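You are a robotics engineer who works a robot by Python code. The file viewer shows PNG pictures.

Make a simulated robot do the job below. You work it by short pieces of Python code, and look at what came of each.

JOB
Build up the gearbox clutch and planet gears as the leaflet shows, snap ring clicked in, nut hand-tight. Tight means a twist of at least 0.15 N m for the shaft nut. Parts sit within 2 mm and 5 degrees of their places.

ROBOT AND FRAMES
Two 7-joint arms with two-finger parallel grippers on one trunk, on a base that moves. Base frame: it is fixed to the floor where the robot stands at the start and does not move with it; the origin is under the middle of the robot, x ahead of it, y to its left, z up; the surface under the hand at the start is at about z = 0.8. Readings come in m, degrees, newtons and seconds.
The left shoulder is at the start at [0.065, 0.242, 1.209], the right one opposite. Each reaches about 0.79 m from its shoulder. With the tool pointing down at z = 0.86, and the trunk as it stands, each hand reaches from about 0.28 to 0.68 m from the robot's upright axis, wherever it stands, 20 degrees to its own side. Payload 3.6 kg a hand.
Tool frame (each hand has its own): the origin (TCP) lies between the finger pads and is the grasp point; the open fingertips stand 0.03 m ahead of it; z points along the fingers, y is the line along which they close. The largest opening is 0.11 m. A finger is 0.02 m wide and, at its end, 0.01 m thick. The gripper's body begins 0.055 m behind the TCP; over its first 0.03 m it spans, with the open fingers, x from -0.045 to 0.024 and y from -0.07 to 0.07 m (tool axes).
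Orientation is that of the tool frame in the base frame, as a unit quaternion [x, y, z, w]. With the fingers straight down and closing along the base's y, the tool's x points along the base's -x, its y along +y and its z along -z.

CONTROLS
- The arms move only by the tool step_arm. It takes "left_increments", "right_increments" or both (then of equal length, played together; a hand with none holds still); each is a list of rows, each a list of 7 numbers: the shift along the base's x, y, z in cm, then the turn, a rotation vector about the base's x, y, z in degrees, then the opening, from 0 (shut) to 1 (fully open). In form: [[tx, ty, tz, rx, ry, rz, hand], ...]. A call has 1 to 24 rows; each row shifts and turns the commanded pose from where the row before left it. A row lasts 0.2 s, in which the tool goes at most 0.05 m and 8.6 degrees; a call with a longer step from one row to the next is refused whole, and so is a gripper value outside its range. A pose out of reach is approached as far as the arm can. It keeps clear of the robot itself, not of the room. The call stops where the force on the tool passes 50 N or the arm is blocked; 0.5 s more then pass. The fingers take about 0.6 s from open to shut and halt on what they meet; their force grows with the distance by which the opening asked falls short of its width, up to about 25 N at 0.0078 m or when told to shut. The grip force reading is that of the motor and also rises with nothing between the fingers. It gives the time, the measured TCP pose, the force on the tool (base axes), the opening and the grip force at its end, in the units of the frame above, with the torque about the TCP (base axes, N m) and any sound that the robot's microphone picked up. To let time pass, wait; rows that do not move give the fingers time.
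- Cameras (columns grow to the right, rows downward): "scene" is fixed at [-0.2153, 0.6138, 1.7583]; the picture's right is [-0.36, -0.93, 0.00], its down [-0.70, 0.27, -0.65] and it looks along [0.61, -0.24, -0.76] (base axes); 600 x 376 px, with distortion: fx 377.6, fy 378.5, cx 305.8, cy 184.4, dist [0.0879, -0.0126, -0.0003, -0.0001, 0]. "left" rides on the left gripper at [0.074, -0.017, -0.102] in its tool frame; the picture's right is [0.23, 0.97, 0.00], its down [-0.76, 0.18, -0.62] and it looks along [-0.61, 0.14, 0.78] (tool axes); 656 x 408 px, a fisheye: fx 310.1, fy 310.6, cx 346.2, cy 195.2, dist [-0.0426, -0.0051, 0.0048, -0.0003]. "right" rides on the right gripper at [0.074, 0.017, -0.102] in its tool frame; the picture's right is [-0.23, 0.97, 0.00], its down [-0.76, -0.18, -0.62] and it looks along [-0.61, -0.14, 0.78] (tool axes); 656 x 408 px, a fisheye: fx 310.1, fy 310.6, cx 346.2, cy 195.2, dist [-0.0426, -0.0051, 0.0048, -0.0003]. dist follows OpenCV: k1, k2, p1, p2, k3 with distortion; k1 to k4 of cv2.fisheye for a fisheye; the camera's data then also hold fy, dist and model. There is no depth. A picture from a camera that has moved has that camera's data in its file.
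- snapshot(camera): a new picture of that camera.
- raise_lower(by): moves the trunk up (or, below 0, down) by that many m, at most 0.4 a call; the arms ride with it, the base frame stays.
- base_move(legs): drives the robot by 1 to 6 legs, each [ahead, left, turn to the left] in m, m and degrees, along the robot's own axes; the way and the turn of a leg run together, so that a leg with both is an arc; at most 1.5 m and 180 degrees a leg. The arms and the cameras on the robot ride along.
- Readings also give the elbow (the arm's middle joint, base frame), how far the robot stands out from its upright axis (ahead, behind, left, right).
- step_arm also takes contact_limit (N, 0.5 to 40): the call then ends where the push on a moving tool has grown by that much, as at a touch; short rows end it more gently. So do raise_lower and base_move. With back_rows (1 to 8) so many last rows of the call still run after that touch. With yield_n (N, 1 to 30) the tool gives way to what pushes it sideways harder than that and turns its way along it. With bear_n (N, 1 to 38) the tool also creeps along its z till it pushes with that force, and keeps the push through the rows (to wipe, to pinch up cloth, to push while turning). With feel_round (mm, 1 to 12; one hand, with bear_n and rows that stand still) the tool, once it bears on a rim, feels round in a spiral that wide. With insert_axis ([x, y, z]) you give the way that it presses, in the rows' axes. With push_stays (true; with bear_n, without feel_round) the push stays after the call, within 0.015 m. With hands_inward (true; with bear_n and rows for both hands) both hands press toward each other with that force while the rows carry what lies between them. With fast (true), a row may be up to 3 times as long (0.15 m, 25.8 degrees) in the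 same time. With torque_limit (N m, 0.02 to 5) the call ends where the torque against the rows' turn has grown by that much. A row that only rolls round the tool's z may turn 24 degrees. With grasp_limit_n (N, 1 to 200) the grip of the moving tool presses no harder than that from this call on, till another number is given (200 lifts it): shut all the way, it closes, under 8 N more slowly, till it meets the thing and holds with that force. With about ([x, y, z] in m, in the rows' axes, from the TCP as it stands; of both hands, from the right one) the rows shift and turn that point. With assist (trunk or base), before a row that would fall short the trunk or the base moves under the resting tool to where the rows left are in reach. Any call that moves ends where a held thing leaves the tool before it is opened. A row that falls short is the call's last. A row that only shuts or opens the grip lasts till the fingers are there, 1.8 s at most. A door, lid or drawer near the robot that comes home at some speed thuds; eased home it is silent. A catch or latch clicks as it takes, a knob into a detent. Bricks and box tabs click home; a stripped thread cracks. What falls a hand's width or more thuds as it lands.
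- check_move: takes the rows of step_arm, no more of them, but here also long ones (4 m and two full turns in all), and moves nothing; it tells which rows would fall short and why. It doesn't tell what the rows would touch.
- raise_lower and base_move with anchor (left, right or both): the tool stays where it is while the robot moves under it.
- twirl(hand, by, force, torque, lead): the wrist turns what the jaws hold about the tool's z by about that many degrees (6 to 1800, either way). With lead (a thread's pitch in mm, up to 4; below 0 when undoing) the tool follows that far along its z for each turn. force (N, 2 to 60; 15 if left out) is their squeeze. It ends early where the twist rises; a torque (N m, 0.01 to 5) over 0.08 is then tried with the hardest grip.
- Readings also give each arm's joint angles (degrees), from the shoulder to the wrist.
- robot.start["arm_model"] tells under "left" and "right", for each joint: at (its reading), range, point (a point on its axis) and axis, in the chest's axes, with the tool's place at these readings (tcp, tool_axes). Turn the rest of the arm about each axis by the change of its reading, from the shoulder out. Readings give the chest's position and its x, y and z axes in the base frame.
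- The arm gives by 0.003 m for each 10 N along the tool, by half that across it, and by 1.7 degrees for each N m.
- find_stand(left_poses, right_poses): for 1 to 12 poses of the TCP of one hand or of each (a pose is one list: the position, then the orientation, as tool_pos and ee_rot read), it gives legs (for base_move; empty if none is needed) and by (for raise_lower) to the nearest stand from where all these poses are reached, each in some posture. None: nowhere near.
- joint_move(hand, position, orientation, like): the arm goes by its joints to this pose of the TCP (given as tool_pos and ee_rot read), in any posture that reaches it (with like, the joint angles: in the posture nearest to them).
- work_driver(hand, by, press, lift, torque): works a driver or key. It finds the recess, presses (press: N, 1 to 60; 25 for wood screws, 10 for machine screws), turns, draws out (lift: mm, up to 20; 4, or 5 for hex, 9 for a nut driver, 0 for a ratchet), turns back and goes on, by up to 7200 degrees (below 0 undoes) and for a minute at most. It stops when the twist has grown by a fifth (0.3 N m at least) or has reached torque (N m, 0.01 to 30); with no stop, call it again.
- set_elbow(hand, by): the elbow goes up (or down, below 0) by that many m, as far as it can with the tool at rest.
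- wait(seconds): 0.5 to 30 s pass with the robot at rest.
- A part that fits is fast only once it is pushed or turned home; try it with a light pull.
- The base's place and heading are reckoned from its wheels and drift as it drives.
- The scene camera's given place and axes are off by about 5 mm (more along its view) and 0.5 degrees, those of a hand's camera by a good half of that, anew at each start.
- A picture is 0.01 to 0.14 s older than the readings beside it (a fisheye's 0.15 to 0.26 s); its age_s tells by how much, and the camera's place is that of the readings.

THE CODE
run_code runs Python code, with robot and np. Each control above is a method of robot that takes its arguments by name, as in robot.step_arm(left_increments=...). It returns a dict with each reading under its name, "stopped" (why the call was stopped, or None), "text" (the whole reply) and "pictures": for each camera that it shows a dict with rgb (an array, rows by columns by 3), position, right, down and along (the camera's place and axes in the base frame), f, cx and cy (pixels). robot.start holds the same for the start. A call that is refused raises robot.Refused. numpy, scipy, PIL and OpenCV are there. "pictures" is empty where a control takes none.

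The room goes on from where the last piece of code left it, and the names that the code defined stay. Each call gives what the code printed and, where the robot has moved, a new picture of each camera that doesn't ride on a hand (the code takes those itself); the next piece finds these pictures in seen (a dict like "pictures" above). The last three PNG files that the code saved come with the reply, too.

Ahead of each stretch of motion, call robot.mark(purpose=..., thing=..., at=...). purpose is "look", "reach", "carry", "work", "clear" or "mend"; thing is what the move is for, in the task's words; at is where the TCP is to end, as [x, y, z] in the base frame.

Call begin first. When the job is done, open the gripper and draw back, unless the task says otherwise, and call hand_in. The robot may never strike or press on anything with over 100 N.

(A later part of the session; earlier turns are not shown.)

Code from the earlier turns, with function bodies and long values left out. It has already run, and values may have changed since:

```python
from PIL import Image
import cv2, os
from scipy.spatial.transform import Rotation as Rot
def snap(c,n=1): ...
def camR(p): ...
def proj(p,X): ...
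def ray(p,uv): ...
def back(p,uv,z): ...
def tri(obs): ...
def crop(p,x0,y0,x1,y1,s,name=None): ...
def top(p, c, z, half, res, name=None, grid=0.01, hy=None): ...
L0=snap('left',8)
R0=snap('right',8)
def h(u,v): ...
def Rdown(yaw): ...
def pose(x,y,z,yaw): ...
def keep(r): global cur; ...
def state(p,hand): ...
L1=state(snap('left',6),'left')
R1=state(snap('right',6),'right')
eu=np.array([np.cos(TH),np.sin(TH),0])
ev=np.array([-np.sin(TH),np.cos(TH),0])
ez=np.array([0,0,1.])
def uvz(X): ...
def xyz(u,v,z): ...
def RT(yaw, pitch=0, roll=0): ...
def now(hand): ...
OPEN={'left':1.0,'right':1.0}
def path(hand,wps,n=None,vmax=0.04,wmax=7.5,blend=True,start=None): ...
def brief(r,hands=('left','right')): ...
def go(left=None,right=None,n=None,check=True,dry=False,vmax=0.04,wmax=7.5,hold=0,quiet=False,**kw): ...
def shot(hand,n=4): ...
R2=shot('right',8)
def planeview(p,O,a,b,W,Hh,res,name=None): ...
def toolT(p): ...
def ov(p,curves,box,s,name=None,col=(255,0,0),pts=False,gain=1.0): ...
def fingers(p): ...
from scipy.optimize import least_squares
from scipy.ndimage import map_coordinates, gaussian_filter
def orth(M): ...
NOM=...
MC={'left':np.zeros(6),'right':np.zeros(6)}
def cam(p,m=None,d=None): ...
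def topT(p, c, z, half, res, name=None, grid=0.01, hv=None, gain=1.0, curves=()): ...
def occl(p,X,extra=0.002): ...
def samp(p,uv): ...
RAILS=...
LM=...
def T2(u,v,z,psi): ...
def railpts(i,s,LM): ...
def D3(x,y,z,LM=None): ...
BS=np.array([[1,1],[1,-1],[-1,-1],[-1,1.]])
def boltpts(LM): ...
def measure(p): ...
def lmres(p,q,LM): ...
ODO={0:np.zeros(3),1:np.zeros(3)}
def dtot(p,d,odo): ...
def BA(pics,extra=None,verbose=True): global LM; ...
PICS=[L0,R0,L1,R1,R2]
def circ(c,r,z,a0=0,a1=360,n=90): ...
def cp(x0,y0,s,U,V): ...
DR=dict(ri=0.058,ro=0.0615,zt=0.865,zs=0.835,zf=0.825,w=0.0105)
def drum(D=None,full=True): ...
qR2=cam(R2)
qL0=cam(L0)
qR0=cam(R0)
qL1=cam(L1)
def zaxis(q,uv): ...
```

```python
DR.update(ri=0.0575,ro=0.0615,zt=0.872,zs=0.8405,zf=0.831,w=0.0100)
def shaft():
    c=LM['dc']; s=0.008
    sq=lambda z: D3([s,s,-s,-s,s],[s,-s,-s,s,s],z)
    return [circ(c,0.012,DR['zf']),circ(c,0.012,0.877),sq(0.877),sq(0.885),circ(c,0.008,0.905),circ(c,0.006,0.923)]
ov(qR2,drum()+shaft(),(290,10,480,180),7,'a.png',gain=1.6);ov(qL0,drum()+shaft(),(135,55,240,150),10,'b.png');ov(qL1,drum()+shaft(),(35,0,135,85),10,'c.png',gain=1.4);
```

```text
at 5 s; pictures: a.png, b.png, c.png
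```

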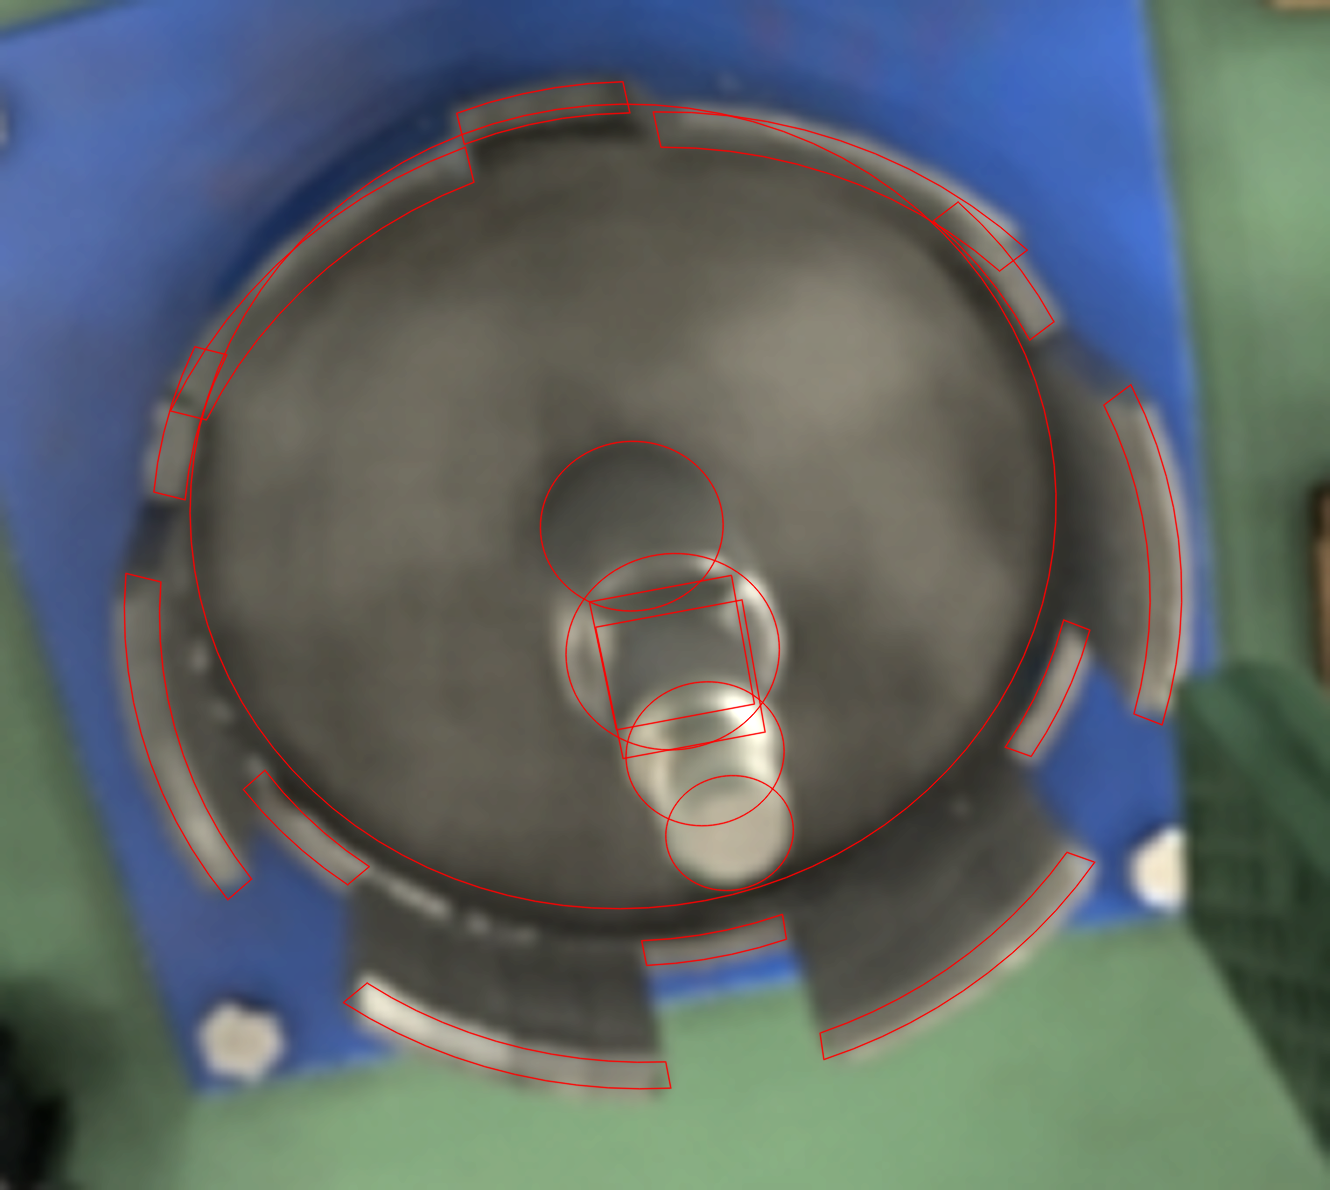

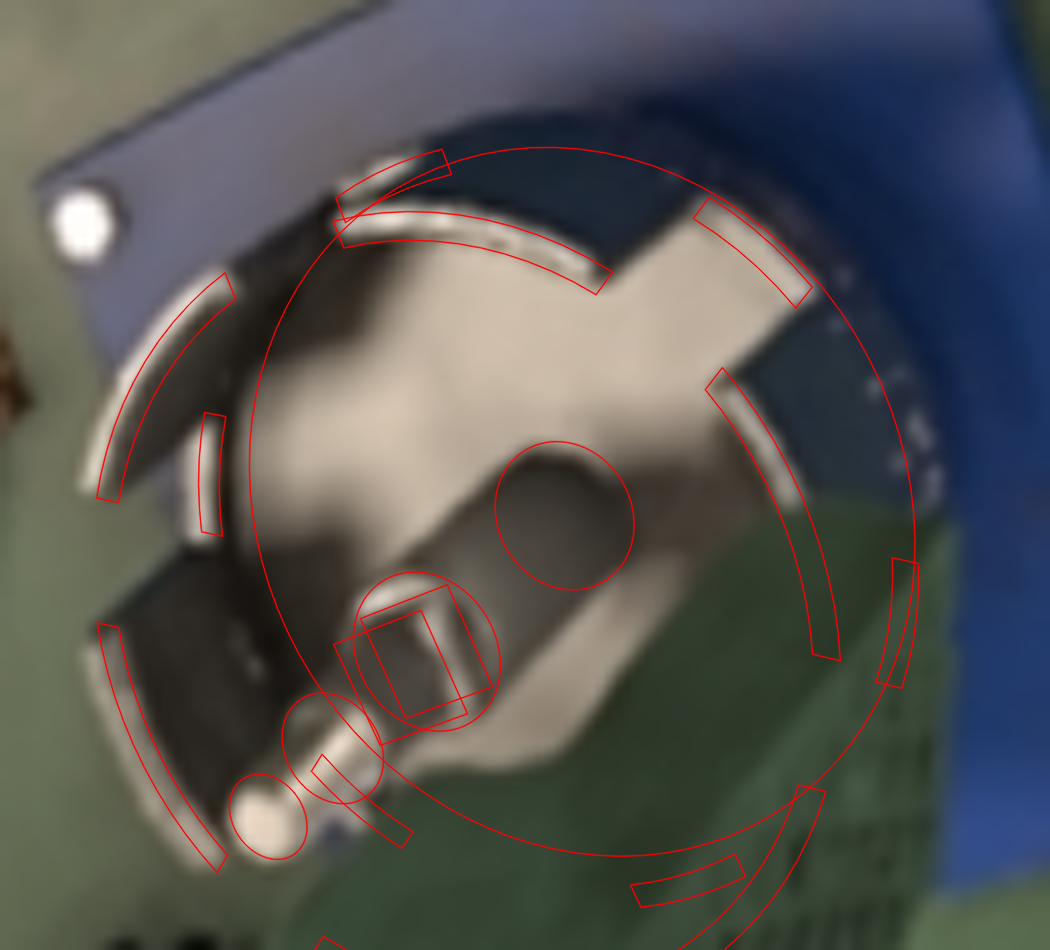

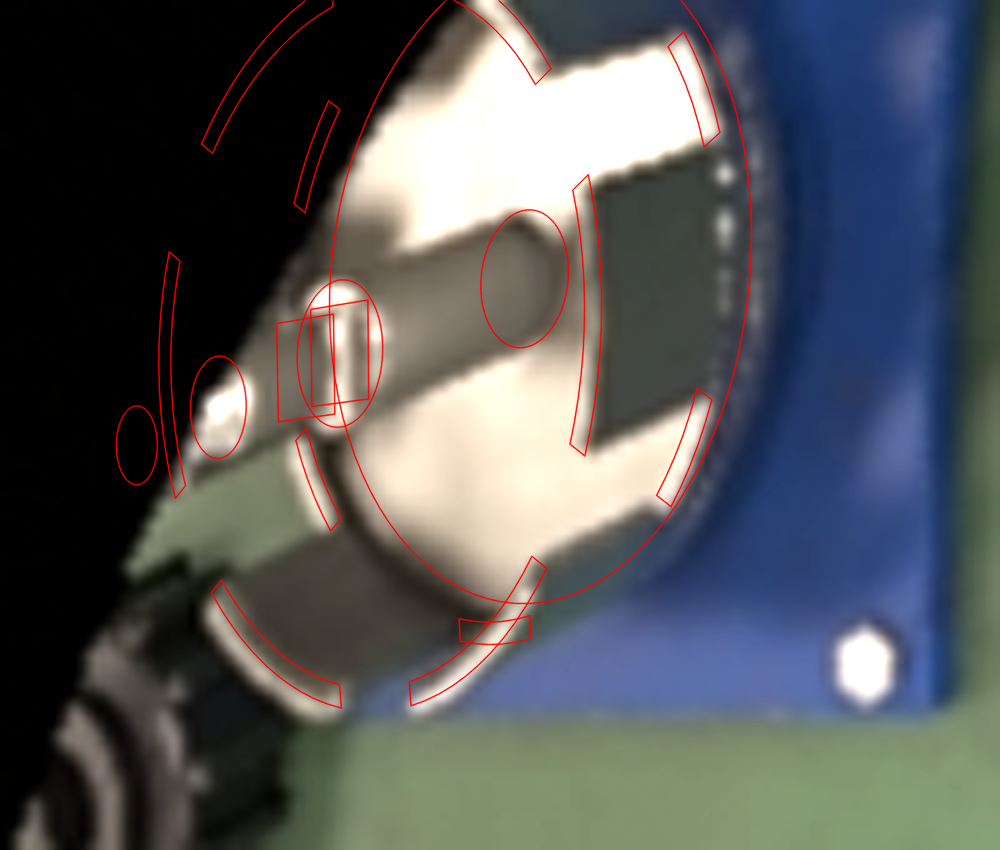

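```python
DR.update(ri=0.0585,ro=0.0625,zt=0.872,zs=0.8405,zf=0.834,w=0.0106)
robot.mark(purpose='reach',thing='piston ring (right hand), steel plate (left hand)',at=list(xyz(0.59,-0.602,0.83)))
r=go(left=[(xyz(0.60,0.40,1.14),RT(-86),0.45)],right=[(xyz(0.58,-0.25,1.08),RT(-55),0.8),(xyz(0.60,-0.60,1.14),RT(-135),0.4)])
L3=shot('left');R3=shot('right')
r=keep(robot.raise_lower(by=-0.2));brief(r);print(r['chest position'],r['chest axes'],r['stands out'],r['robot x, y, heading'])
L4=shot('left');R4=shot('right')
crop(L4,0,0,656,408,2,'a.png');crop(R4,0,0,656,408,2,'b.png');
```

```text
t=10.2 stopped=None
 left: uvz=[0.6013 0.4003 1.1408] yaw=-85.8 zax=[-0.002 -0.004 -1.   ] F=[0.1, -0.1, -0.2] T=[0.01, -0.05, -0.01] gap=0.0496 gf=0.1 q=[93.5, 72.3, -62.9, 100.4, 154.9, -149.4, 4.2] elb=[0.354 0.501 1.217]
 right: uvz=[ 0.6004 -0.6007  1.1404] yaw=-135.3 zax=[-0.     0.002 -1.   ] F=[0.2, 0.5, -0.1] T=[-0.02, 0.01, -0.01] gap=0.0443 gf=0.0 q=[136.8, 76.2, -117.4, 76.9, -130.3, 129.2, -92.2] elb=[ 0.319 -0.569  1.26 ]
left joints allow a turn about the tool's z of: [190.0, -190.0]
right joints allow a turn about the tool's z of: [270.0, -80.0]
t=13.1 stopped=None
 left: uvz=[0.6014 0.4006 0.9408] yaw=-85.8 zax=[-0.006  0.001 -1.   ] F=[0.1, 0.2, 0.5] T=[-0.01, 0.03, -0.02] gap=0.0496 gf=0.1 q=[103.7, 85.1, -58.9, 116.3, 161.1, -147.6, 7.4] elb=[0.361 0.521 1.016]
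 right: uvz=[ 0.5995 -0.6011  0.9396] yaw=-135.1 zax=[ 0.004 -0.001 -1.   ] F=[-0.4, -0.4, -0.4] T=[0.0, 0.01, 0.0] gap=0.0443 gf=0.2 q=[131.3, 91.0, -87.9, 93.4, -149.9, 148.9, -103.3] elb=[ 0.334 -0.583  1.017]
[0.2778, 0.0991, 1.0127] [[0.8493, 0.4007, -0.3438], [-0.4267, 0.9044, 0.0], [0.3109, 0.1467, 0.9391]] [0.52, 0.323, 0.616, 0.629] [0.1635, 0.0498, 25.1]
at 13 s; pictures: scene, a.png, b.png
```

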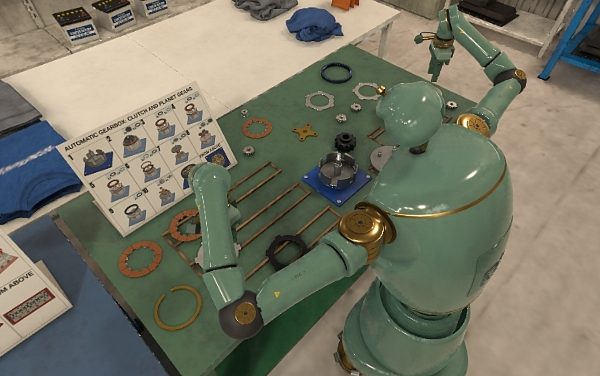

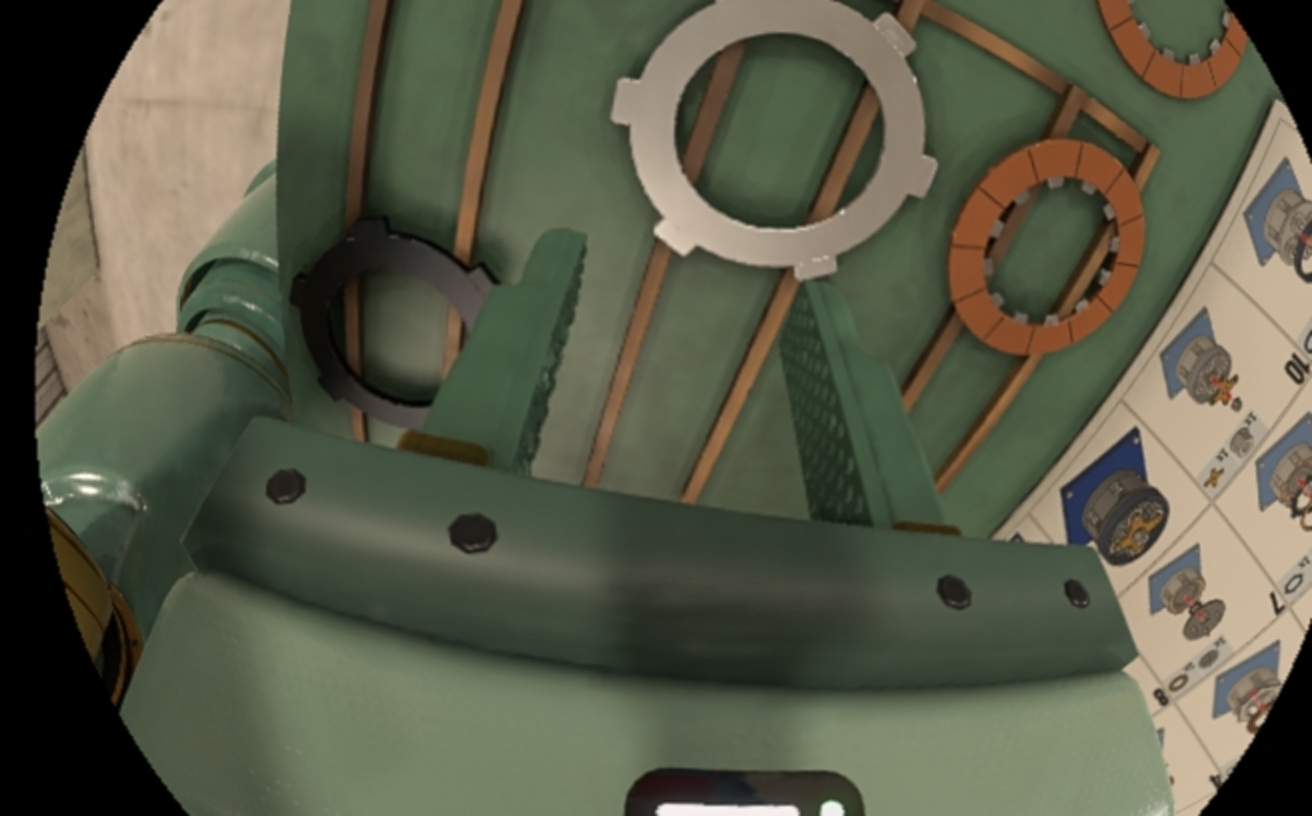

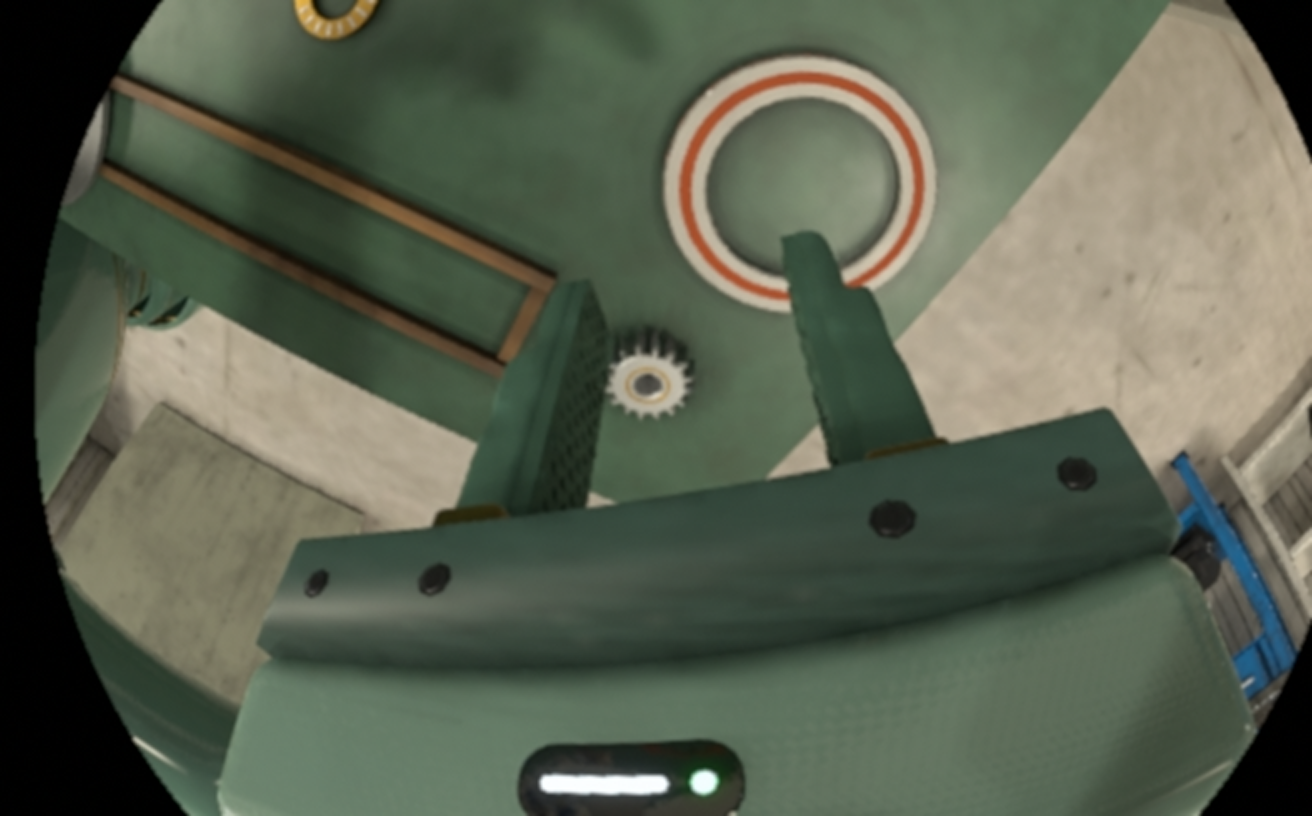

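```python
for p in (L3,R3,L4,R4): p['stand']=1
PICS+= [L3,R3,L4,R4]
for it in range(2):
    print([measure(p) for p in PICS]); BA(PICS,verbose=it==1)
def fingers(p,zt=0.025,w=0.01):
    t,R=toolT(p); g=p['gap']/2; out=[]
    if p.get('d') is not None: t=t+p['d'][:3]; R=Rot.from_rotvec(p['d'][3:])*R
    for s in (1,-1):
        out.append(t+R.apply([[w,s*g,0],[w,s*g,zt],[-w,s*g,zt],[-w,s*g,0]]))
        out.append(t+R.apply([[w,s*g,zt],[w,s*(g+.01),zt],[w,s*(g+.01),0]]))
    return out
q=cam(L4);a=np.hstack([ov(q,fingers(q),(230,100,310,200),8,gain=1.6),ov(q,fingers(q),(375,125,455,225),8,gain=1.6)]);Image.fromarray(a).save('a.png')
q=cam(R4);a=np.hstack([ov(q,fingers(q),(245,125,325,225),8,gain=1.6),ov(q,fingers(q),(375,100,455,200),8,gain=1.6)]);Image.fromarray(a).save('b.png')
a=np.hstack([topT(cam(R4),(0.614,-0.644),0.809,0.07,0.0002),topT(cam(R3),(0.614,-0.644),0.809,0.07,0.0002)]);Image.fromarray(a).save('c.png')
```

```text
[(111, [0, 3]), (144, [0, 2, 3]), (82, [0]), (100, [0, 1]), (100, [1, 2]), (43, []), (48, []), (30, []), (41, [])]
left [-4.31  1.9   0.98] [-0.08 -0.26 -0.05] sd [1.18 0.94 1.61]
right [-1.6   1.35 -0.46] [-0.1  -0.26  0.33] sd [1.05 1.3  1.58]
{'rc': array([ 0.7959,  0.7402,  0.656 ,  0.5999,  0.5155,  0.4591,  0.5264,
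        0.4704,  0.6343,  0.6127,  0.0776,  0.0775,  0.077 ,  0.4928,
       -0.145 , -0.2731, -0.5743]), 'rz': np.float64(0.8068), 'psi': np.float64(-0.0054), 'dc': array([ 0.5773, -0.0311]), 'dpsi': np.float64(-0.0044), 'bz': np.float64(0.8174), 'bh': np.float64(0.0739)} {0: array([-1.15578511e-03,  1.53146798e-03, -1.72320149e-05]), 1: array([0., 0., 0.])}
[(107, [0, 3]), (143, [0, 2, 3]), (80, [0]), (98, [0, 1]), (97, [1, 2]), (43, []), (46, []), (24, []), (40, [])]
left 111 rms 0.1 [ 0.03 -0.02  0.04] [ 0.   -0.01 -0.02]
right 149 rms 0.25 [-0.03  0.02 -0.08] [0.01 0.01 0.03]
left 82 rms 0.11 [-0.16  0.06  0.09] [0.01 0.01 0.01]
right 102 rms 0.16 [0.15 0.41 0.1 ] [ 0.08 -0.02 -0.02]
right 101 rms 0.15 [-0.08 -0.29 -0.03] [-0.02  0.02 -0.06]
left 43 rms 0.23 [-0.07 -0.03 -0.05] [-0.01  0.01  0.02]
right 46 rms 0.08 [-0.13 -0.05  0.04] [-0.    0.03  0.02]
left 24 rms 0.23 [ 0.12 -0.12 -0.11] [-0.   -0.01 -0.01]
right 40 rms 0.22 [ 0.12  0.06 -0.  ] [0.01 0.   0.  ]
left [-4.41  1.96  0.87] [-0.06 -0.22 -0.04] sd [1.17 0.97 1.59]
right [-1.54  1.01 -0.37] [-0.11 -0.26  0.33] sd [1.06 1.29 1.56]
{'rc': array([ 0.7958,  0.7401,  0.6558,  0.5997,  0.5154,  0.4591,  0.5263,
        0.4703,  0.6341,  0.6126,  0.0773,  0.0773,  0.0766,  0.4927,
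       -0.145 , -0.2733, -0.5741]), 'rz': np.float64(0.8068), 'psi': np.float64(-0.0053), 'dc': array([ 0.5772, -0.0314]), 'dpsi': np.float64(-0.0042), 'bz': np.float64(0.8172), 'bh': np.float64(0.0739)} {0: array([-0.00102729,  0.00147325,  0.00027223]), 1: array([0., 0., 0.])}
at 13 s; pictures: a.png, b.png, c.png
```

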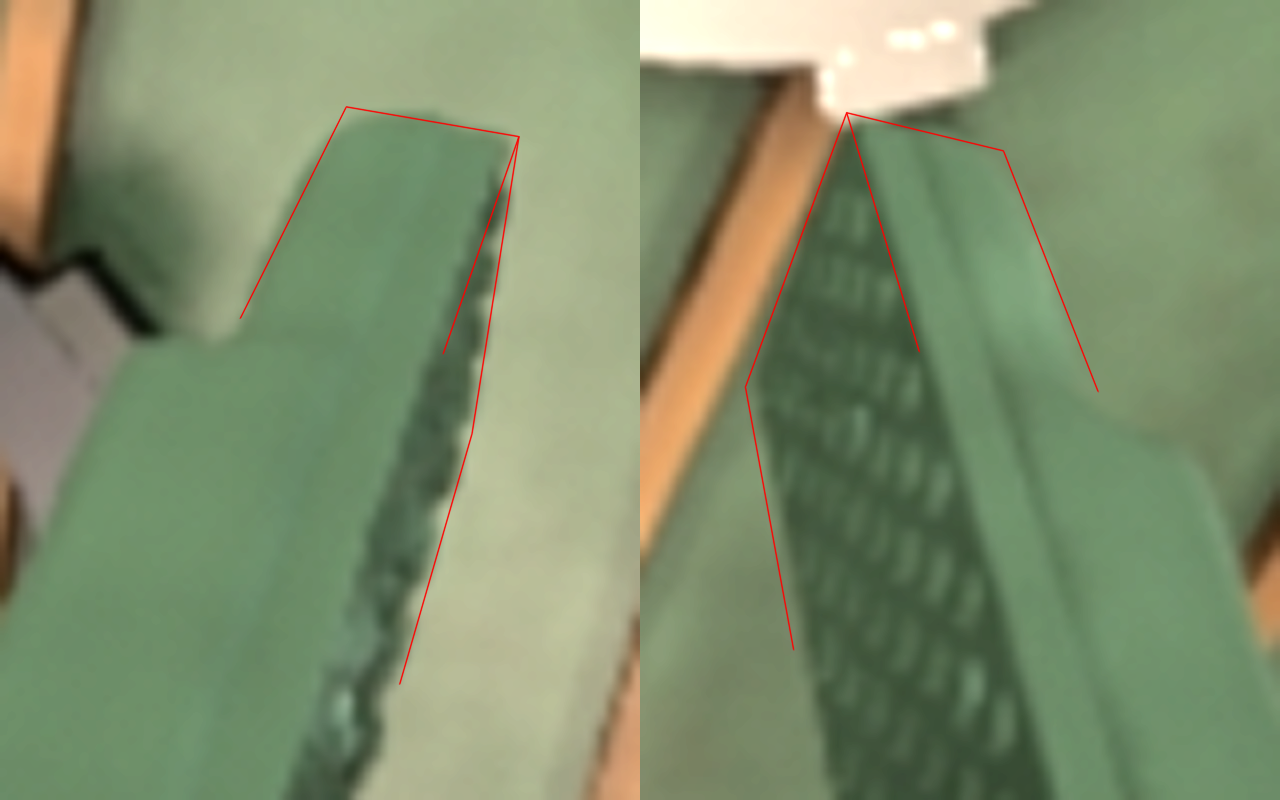

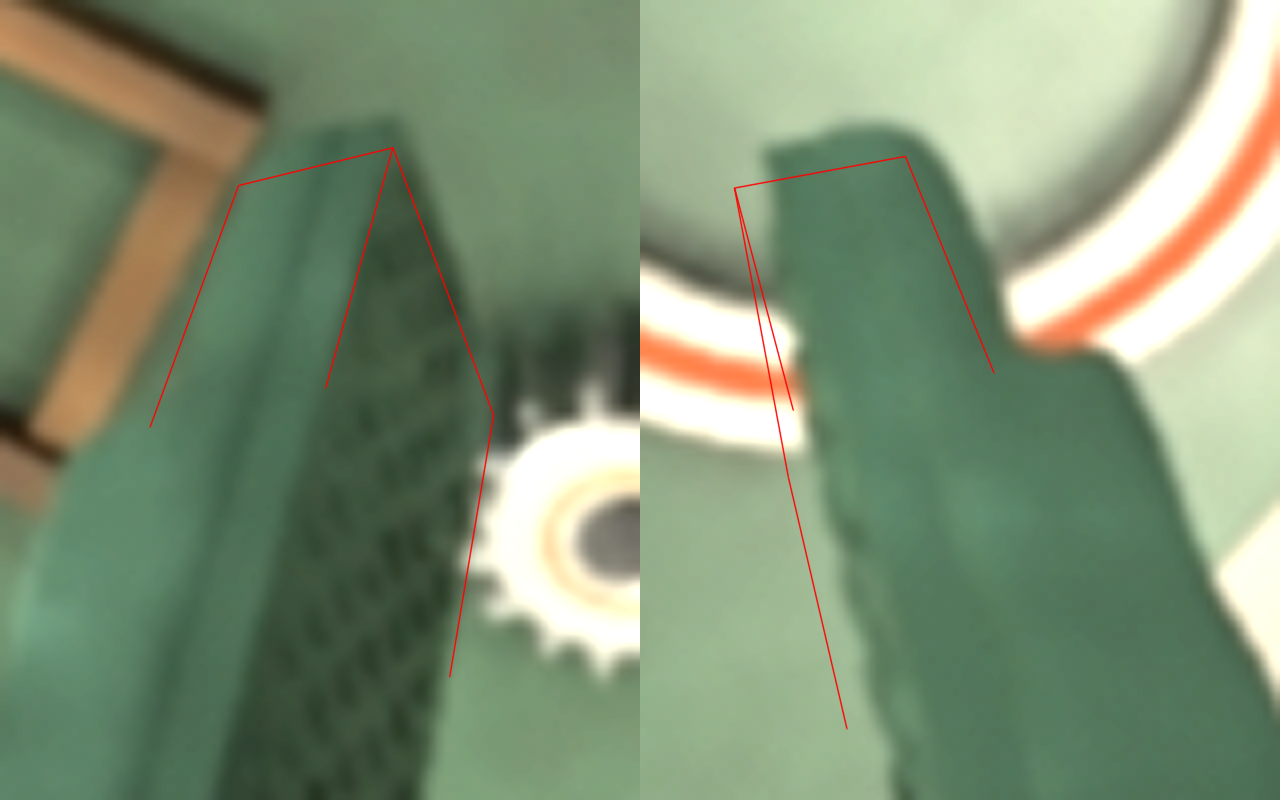

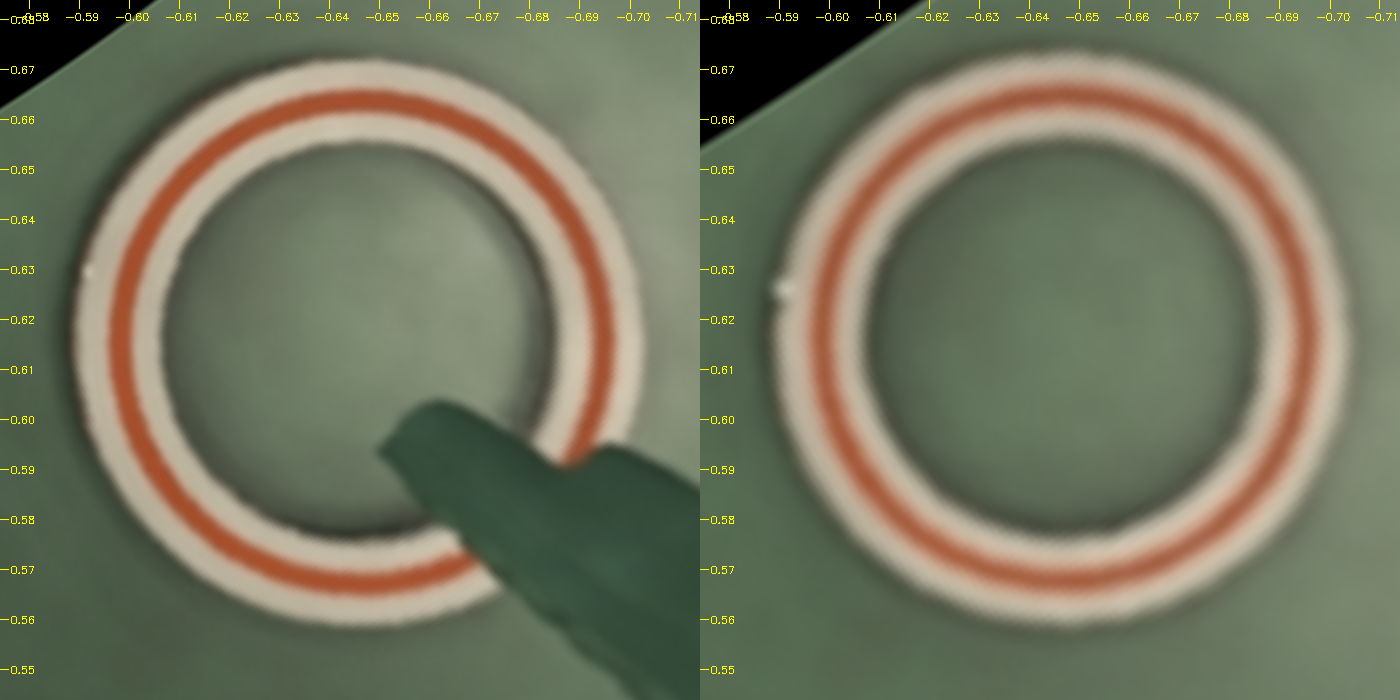

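```python
FO=[('left',.1098,-1,1,cp(170,90,8,482,137)),('left',.1098,-1,-1,cp(170,90,8,472,422)),('left',.1098,1,1,cp(430,140,8,218,108)),('left',.1098,1,-1,cp(430,140,8,108,338)),
('right',.1101,-1,1,cp(180,140,8,452,117)),('right',.1101,-1,-1,cp(180,140,8,562,345)),('right',.1101,1,1,cp(445,90,8,102,138)),('right',.1101,1,-1,cp(445,90,8,120,422)),
('left',.0496,-1,1,cp(230,100,8,508,135)),('left',.0496,1,1,cp(375,125,8,212,118)),('left',.0496,1,-1,cp(375,125,8,112,385)),
('right',.0443,-1,1,cp(245,125,8,397,115)),('right',.0443,1,1,cp(375,100,8,122,147))]
FG=np.array([0.025,0.01,0.0])
def fres(m,fg):
    r=[]
    for hd,g,s,sx,uv in FO:
        q=dict(L4 if hd=='left' else R4); q['position']=NOM[hd][0]+m[hd][:3]; q['right'],q['down'],q['along']=(Rot.from_rotvec(m[hd][3:])*NOM[hd][1]).as_matrix().T
        r.append((proj(q,np.array([sx*fg[1],s*(g/2+fg[2]),fg[0]]))-uv)/0.6)
    return np.concatenate(r)
def edges(q,X,Nn,f,rng=0.003,minc=0.0,sign=0,occ=True,tan=0.0006):
    """search along 3D directions Nn from points X for the strongest step of f(rgb); gives index, pixel, pixel normal"""
    o=np.linspace(-rng,rng,41); Tn=np.cross(ez,Nn)
    Y=X[:,None,None,:]+o[None,:,None,None]*Nn[:,None,None,:]+np.array([-tan,0,tan])[None,None,:,None]*Tn[:,None,None,:]
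    c=f(samp(q,proj(q,Y)).mean(2)); g=np.gradient(gaussian_filter(c,(0,1.0),mode='nearest'),axis=1); g=g*sign if sign else np.abs(g)
    k=g[:,2:-2].argmax(1)+2; i=np.arange(len(X)); a,b,d=g[i,k-1],g[i,k],g[i,k+1]
    off=o[k]+np.clip(0.5*(a-d)/(a-2*b+d-1e-12),-1,1)*(o[1]-o[0])
    con=np.abs(c[i,np.minimum(k+8,40)]-c[i,np.maximum(k-8,0)])
    ok=(k>2)&(k<38)&(con>minc)&(b>0)
    if occ: ok&=~occl(q,X)&~occl(q,X+Nn*rng)&~occl(q,X-Nn*rng)
    P=X+off[:,None]*Nn; uv=proj(q,P); tt=proj(q,P+Tn*0.001)-uv; tt/=np.linalg.norm(tt,axis=1)[:,None]
    return i[ok],uv[ok],np.stack([-tt[:,1],tt[:,0]],-1)[ok],off[ok]
fred=lambda c:(c[...,0]-c[...,1])/(c.sum(-1)+20)
fgrn=lambda c:(c[...,1]-0.5*(c[...,0]+c[...,2]))/(c.sum(-1)+20)
flum=lambda c:c.sum(-1)/765
def rad(a): a=np.radians(a); return np.cos(a)[:,None]*eu+np.sin(a)[:,None]*ev
# round landmarks: name -> [u,v,z,r], feature, sign
CL={'pis_o':[[0.6153,-0.6463,0.809,0.0505],fred,-1],'fr1':[[0.768,0.421,0.814,0.057],fred,-1],'fr2':[[0.772,0.578,0.806,0.057],fred,-1],'snap':[[0.579,0.584,0.806,0.057],fred,-1],'thr':[[0.601,-0.421,0.807,0.023],fred,-1],'fr3':[[0.962,-0.014,0.806,0.057],fred,-1]}
def measC(p,rng):
    q=cam(p); p['mc']={}
    for k,(x,f,s) in CL.items():
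        a=np.arange(0,360,10.); Nn=rad(a); X=xyz(*x[:3])+x[3]*Nn
        i,uv,nn,off=edges(q,X,Nn,f,rng,0.04,s)
        if len(i)>=12 and np.std(off)<0.003: p['mc'][k]=(a[i],uv,nn)
    return {k:len(v[0]) for k,v in p['mc'].items()}
def BA(pics,verbose=True,sp=0.0005,sr=0.0012):
    global FG
    stands=sorted(set(p['stand'] for p in pics)-{1})
    keys=['rc','rz','psi','dc','dpsi','bz','bh']; cks=list(CL)
    c0=np.array([CL[k][0] for k in cks],float)
    x0=np.concatenate([MC['left'],MC['right'],FG,c0.ravel()]+[np.atleast_1d(LM[k]) for k in keys]+[ODO[s] for s in stands]+[p.get('e',np.zeros(6)) for p in pics])
    def un(x):
        m={'left':x[:6],'right':x[6:12]};fg=x[12:15];i=15+c0.size;cc=x[15:i].reshape(-1,4);L={}
        for k in keys:
            n=np.size(LM[k]);L[k]=x[i:i+n] if n>1 else x[i];i+=n
        od={1:np.zeros(3)}
        for s in stands: od[s]=x[i:i+3];i+=3
        return m,fg,cc,L,od,x[i:].reshape(-1,6)
    sg=np.r_[[sp]*3,[sr]*3]
    def f(x):
        m,fg,cc,L,od,E=un(x); r=[x[:12]/np.tile(np.r_[[0.0025]*3,[0.005]*3],2),(E/sg).ravel(),(L['rc']-np.array([r[1] for r in RAILS]))/0.02,[(L['rz']-0.804)/0.01,fg[2]/0.0003],fres(m,fg),(cc-c0).ravel()/0.02]
        for p,e in zip(pics,E):
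            q=cam(p,m[p['hand']],dtot(p,e,od[p['stand']])); r.append(lmres(p,q,L))
            for k,(a,uv,nn) in p.get('mc',{}).items():
                c=cc[cks.index(k)]; r.append(((proj(q,xyz(*c[:3])+c[3]*rad(a))-uv)*nn).sum(1)/0.8)
        return np.concatenate(r)
    s=least_squares(f,x0,loss='soft_l1',x_scale=1e-3,max_nfev=15)
    m,FG,cc,L,od,E=un(s.x); MC.update(m); LM.update(L); ODO.update(od)
    for k,c in zip(cks,cc): CL[k][0]=list(c)
    sd=np.sqrt(np.diag(np.linalg.pinv(s.jac.T@s.jac)))
    for p,e in zip(pics,E):
        p['e']=e; p['d']=dtot(p,e,od[p['stand']])
        if verbose: r=lmres(p,cam(p),LM); print(p['hand'],len(r),'rms',np.sqrt(np.mean(r**2)).round(2) if len(r) else None,(e[:3]*1e3).round(2),np.degrees(e[3:]).round(2))
    if verbose:
        for i,hd in enumerate(MC): print(hd,(MC[hd][:3]*1e3).round(2),np.degrees(MC[hd][3:]).round(2),'sd',(sd[6*i:6*i+3]*1e3).round(2))
        print('finger',FG.round(4),fres(m,FG).round(1)); print({k:np.round(v,4) for k,v in LM.items()},ODO); print({k:np.round(v[0],4) for k,v in CL.items()})
import time; t0=time.time()
for it in range(3):
    [measure(p) for p in PICS]; mm=[measC(p,[0.006,0.004,0.003][it]) for p in PICS]; BA(PICS,verbose=it==2)
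print(mm,time.time()-t0)
```

```text
left 111 rms 0.13 [ 0.12 -0.06  0.23] [-0.   -0.01 -0.05]
right 147 rms 0.22 [-0.12  0.06 -0.03] [-0.01 -0.    0.09]
left 82 rms 0.17 [0.05 0.07 0.22] [-0.03 -0.02  0.01]
right 98 rms 0.16 [0.12 0.73 0.07] [ 0.02 -0.01 -0.04]
right 92 rms 0.17 [-0.9  -0.53 -0.36] [ 0.    0.06 -0.06]
left 43 rms 0.19 [-0.11  0.11 -0.19] [-0.    0.02  0.07]
right 46 rms 0.09 [-0.24 -0.19 -0.12] [-0.02  0.02 -0.01]
left 24 rms 0.27 [ 0.13 -0.37  0.15] [ 0.02 -0.06 -0.01]
right 40 rms 0.21 [ 1.07  0.27 -0.01] [ 0.   -0.02  0.01]
left [-4.13  1.93  1.67] [-0.09 -0.28 -0.01] sd [0.53 0.3  2.14]
right [-3.25 -0.35 -1.37] [-0.16 -0.04  0.39] sd [0.51 0.29 2.13]
finger [0.0265 0.0097 0.0007] [ 0.5 -0.1  0.1 -0.1 -0.2 -0.1 -1.5  2.4 -1.1  0.3  0.   2.1 -0.  -0.1
 -0.3 -0.8 -0.2  0.2  0.2 -0.6  0.7 -1.3  1.2 -0.1 -0.2  0.7]
{'rc': array([ 0.7957,  0.74  ,  0.6558,  0.5998,  0.5154,  0.4591,  0.5258,
        0.4698,  0.6336,  0.6121,  0.0764,  0.0766,  0.0756,  0.4924,
       -0.145 , -0.2747, -0.5735]), 'rz': np.float64(0.8066), 'psi': np.float64(-0.0061), 'dc': array([ 0.5773, -0.0325]), 'dpsi': np.float64(-0.0054), 'bz': np.float64(0.8161), 'bh': np.float64(0.0741)} {0: array([-0.00085121,  0.00095781, -0.00018152]), 1: array([0., 0., 0.])}
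{'pis_o': array([ 0.6153, -0.646 ,  0.8106,  0.0498]), 'fr1': array([0.7709, 0.4208, 0.8119, 0.0583]), 'fr2': array([0.7774, 0.5773, 0.806 , 0.0574]), 'snap': array([0.583 , 0.5854, 0.8059, 0.0592]), 'thr': array([ 0.6045, -0.4292,  0.8037,  0.0239]), 'fr3': array([ 0.9625, -0.0157,  0.8065,  0.0572])}
[{'fr1': 19, 'fr2': 36, 'snap': 29}, {'thr': 25}, {'fr1': 34, 'fr2': 25, 'snap': 34}, {'fr1': 27, 'fr2': 20, 'thr': 13, 'fr3': 13}, {'thr': 26}, {'fr1': 35}, {'pis_o': 36}, {'fr1': 35, 'fr2': 12}, {'pis_o': 29, 'thr': 14}] 35.03272199630737
at 13 s; pictures: none, as the robot has not moved
```

```python
def er(b): return np.cos(np.radians(b))*eu+np.sin(np.radians(b))*ev
def rel(hand,d,n,opening=None,rot=(0,0,0),hold=0,**kw):
    o=OPEN[hand] if opening is None else opening
    rows=[list(map(float,np.r_[np.array(d,float)*100/n,np.array(rot,float)/n,o]))]*n+[[0,0,0,0,0,0,float(o)]]*hold
    r=keep(robot.step_arm(**{hand+'_increments':rows},**kw)); OPEN[hand]=o; brief(r,[hand]); return r
g=xyz(0.6153,-0.646,0)+0.0477*er(120)
robot.mark(purpose='reach',thing='piston ring',at=list(g+0.829*ez))
r=go(right=[(g+0.875*ez,RT(-150),0.32),(g+0.836*ez,RT(-150),0.32)],n=6)
R5=shot('right')
r=rel('right',[0,0,-0.014],14,contact_limit=2.5)
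crop(R5,0,0,656,408,2,'a.png');
```

```text
t=14.8 stopped=None
 right: uvz=[ 0.5911 -0.6046  0.8346] yaw=-149.8 zax=[-0.002 -0.002 -1.   ] F=[-0.1, 0.2, 0.3] T=[-0.02, 0.05, -0.01] gap=0.0351 gf=0.0 q=[124.5, 96.9, -99.2, 98.7, -130.4, 117.4, -67.8] elb=[ 0.305 -0.584  0.998]
right joints allow a turn about the tool's z of: [240.0, -100.0]
t=16.8 stopped=stopped in row 7 (right hand): the force on the tool changed by as much as was asked; the commanded pose now lies on the row's line, as far along as the tool got
 right: uvz=[ 0.592  -0.6041  0.8307] yaw=-149.6 zax=[-0.002 -0.002 -1.   ] F=[0.0, 0.0, 0.7] T=[-0.02, 0.01, 0.0] gap=0.0351 gf=0.1 q=[124.0, 97.0, -99.6, 98.8, -129.8, 116.0, -67.1] elb=[ 0.306 -0.586  1.   ]
right joints allow a turn about the tool's z of: [240.0, -100.0]
stopped in row 7 (right hand): the force on the tool changed by as much as was asked; the commanded pose now lies on the row's line, as far along as the tool got
at 17 s; pictures: scene, a.png
```

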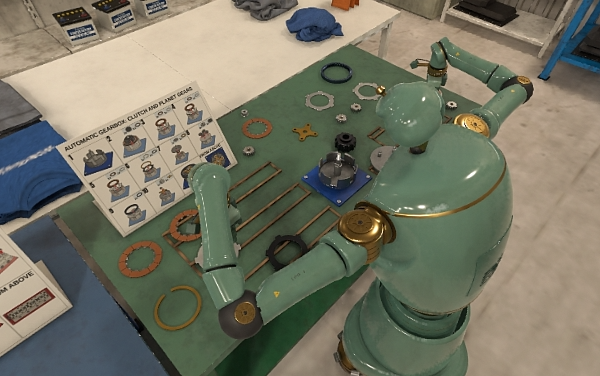

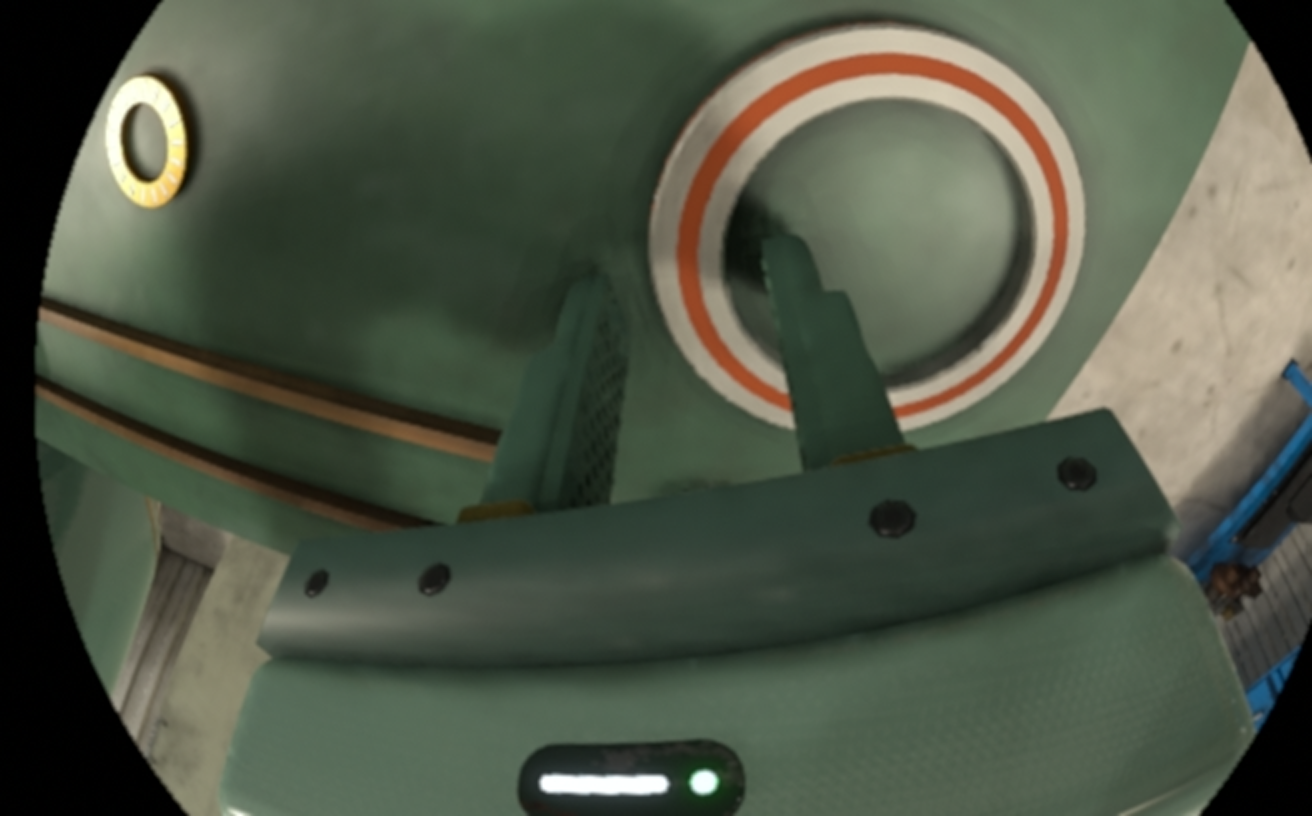

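```python
ZT=0.8305
r=rel('right',[0,0,0.0005],1,opening=0,hold=3)
R6=shot('right')
robot.mark(purpose='carry',thing='piston ring',at=list(xyz(0.553,0.009,0.90)))
p,R=now('right')
r=go(right=[(p+0.06*ez,R)],n=4)
R7=shot('right')
crop(R6,0,0,656,408,2,'a.png');crop(R7,0,0,656,408,2,'b.png');
```

```text
t=18.0 stopped=None
 right: uvz=[ 0.5924 -0.6041  0.8303] yaw=-149.8 zax=[-0.004 -0.002 -1.   ] F=[-0.7, 0.5, 0.5] T=[-0.06, 0.05, -0.03] gap=0.017 gf=25.5 q=[124.0, 96.9, -99.7, 98.7, -129.7, 116.0, -67.1] elb=[ 0.306 -0.586  1.   ]
right joints allow a turn about the tool's z of: [240.0, -100.0]
t=19.2 stopped=None
 right: uvz=[ 0.5916 -0.6052  0.8913] yaw=-149.9 zax=[-0.004  0.004 -1.   ] F=[0.5, 0.1, -2.1] T=[0.02, 0.05, 0.01] gap=0.017 gf=25.4 q=[123.7, 94.9, -88.7, 96.5, -138.2, 133.0, -77.6] elb=[ 0.314 -0.584  1.006]
right joints allow a turn about the tool's z of: [250.0, -90.0]
at 19 s; pictures: scene, a.png, b.png
```

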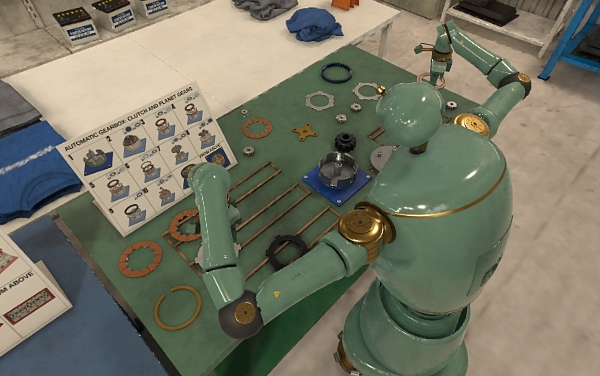

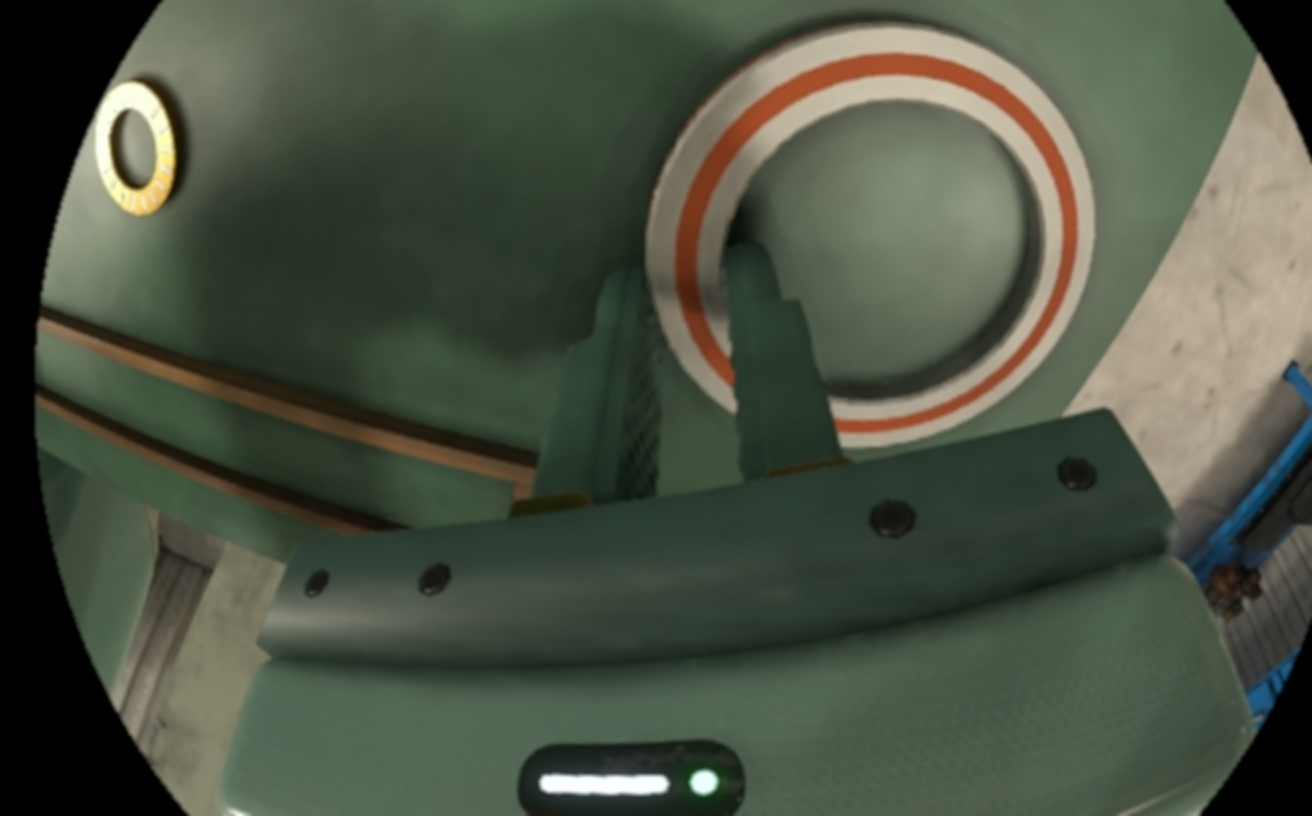

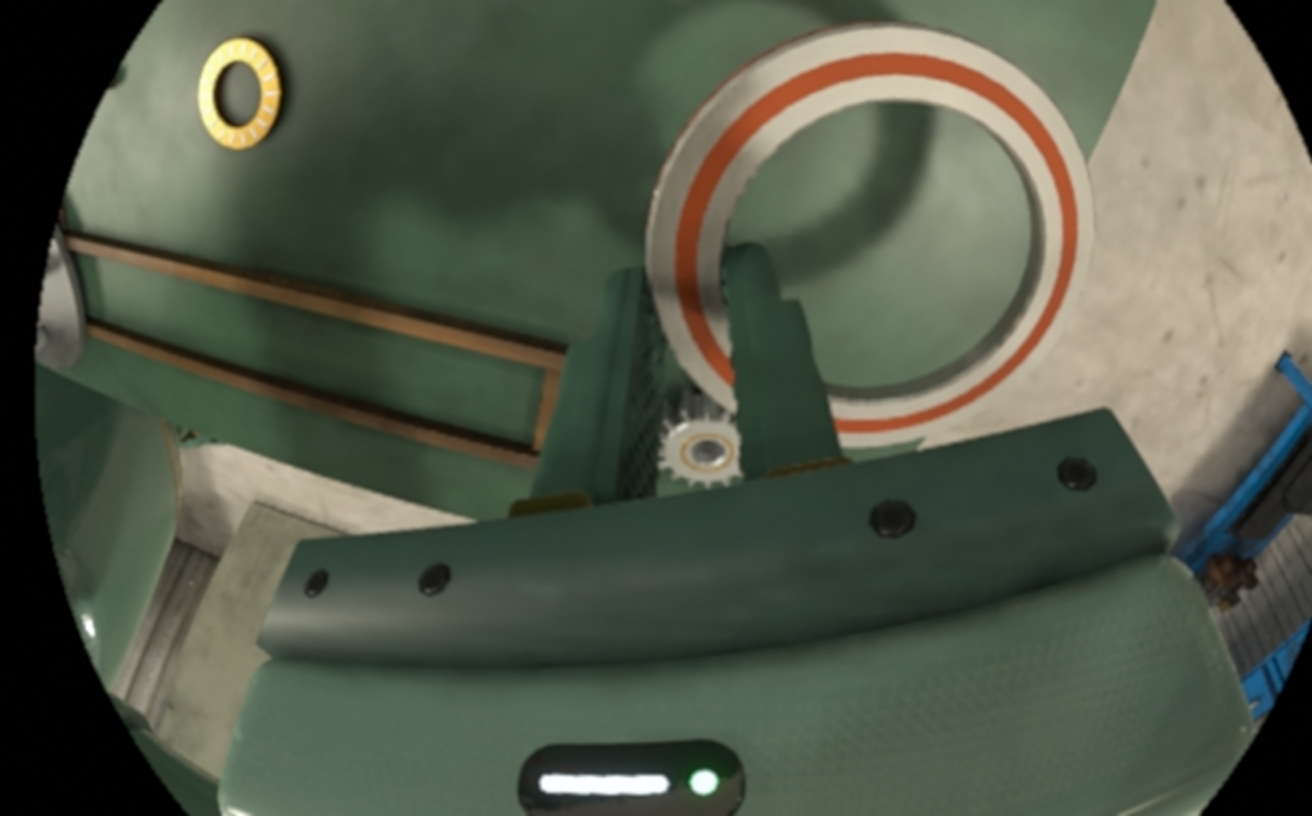

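```python
def DC(z=0): return xyz(*LM['dc'],z)
def dps(): return np.degrees(LM['dpsi'])
b=120+dps(); g=DC()+0.0477*er(b)
robot.mark(purpose='carry',thing='piston ring',at=list(g+0.875*ez))
r=go(right=[(xyz(0.585,-0.45,0.955),RT(-150)),(xyz(0.56,-0.15,0.975),RT(-150)),(g+0.975*ez,RT(b-270))])
R8=shot('right')
crop(R8,0,0,656,408,2,'a.png');
```

```text
t=23.0 stopped=None
 right: uvz=[0.5541 0.009  0.9745] yaw=-150.3 zax=[ 0.002 -0.002 -1.   ] F=[0.7, -0.3, -0.8] T=[0.04, 0.06, 0.0] gap=0.017 gf=25.0 q=[122.9, 3.4, -71.3, 107.4, -119.5, 131.4, 30.7] elb=[ 0.616 -0.262  1.086]
right joints allow a turn about the tool's z of: [160.0, -210.0]
at 23 s; pictures: scene, a.png
```

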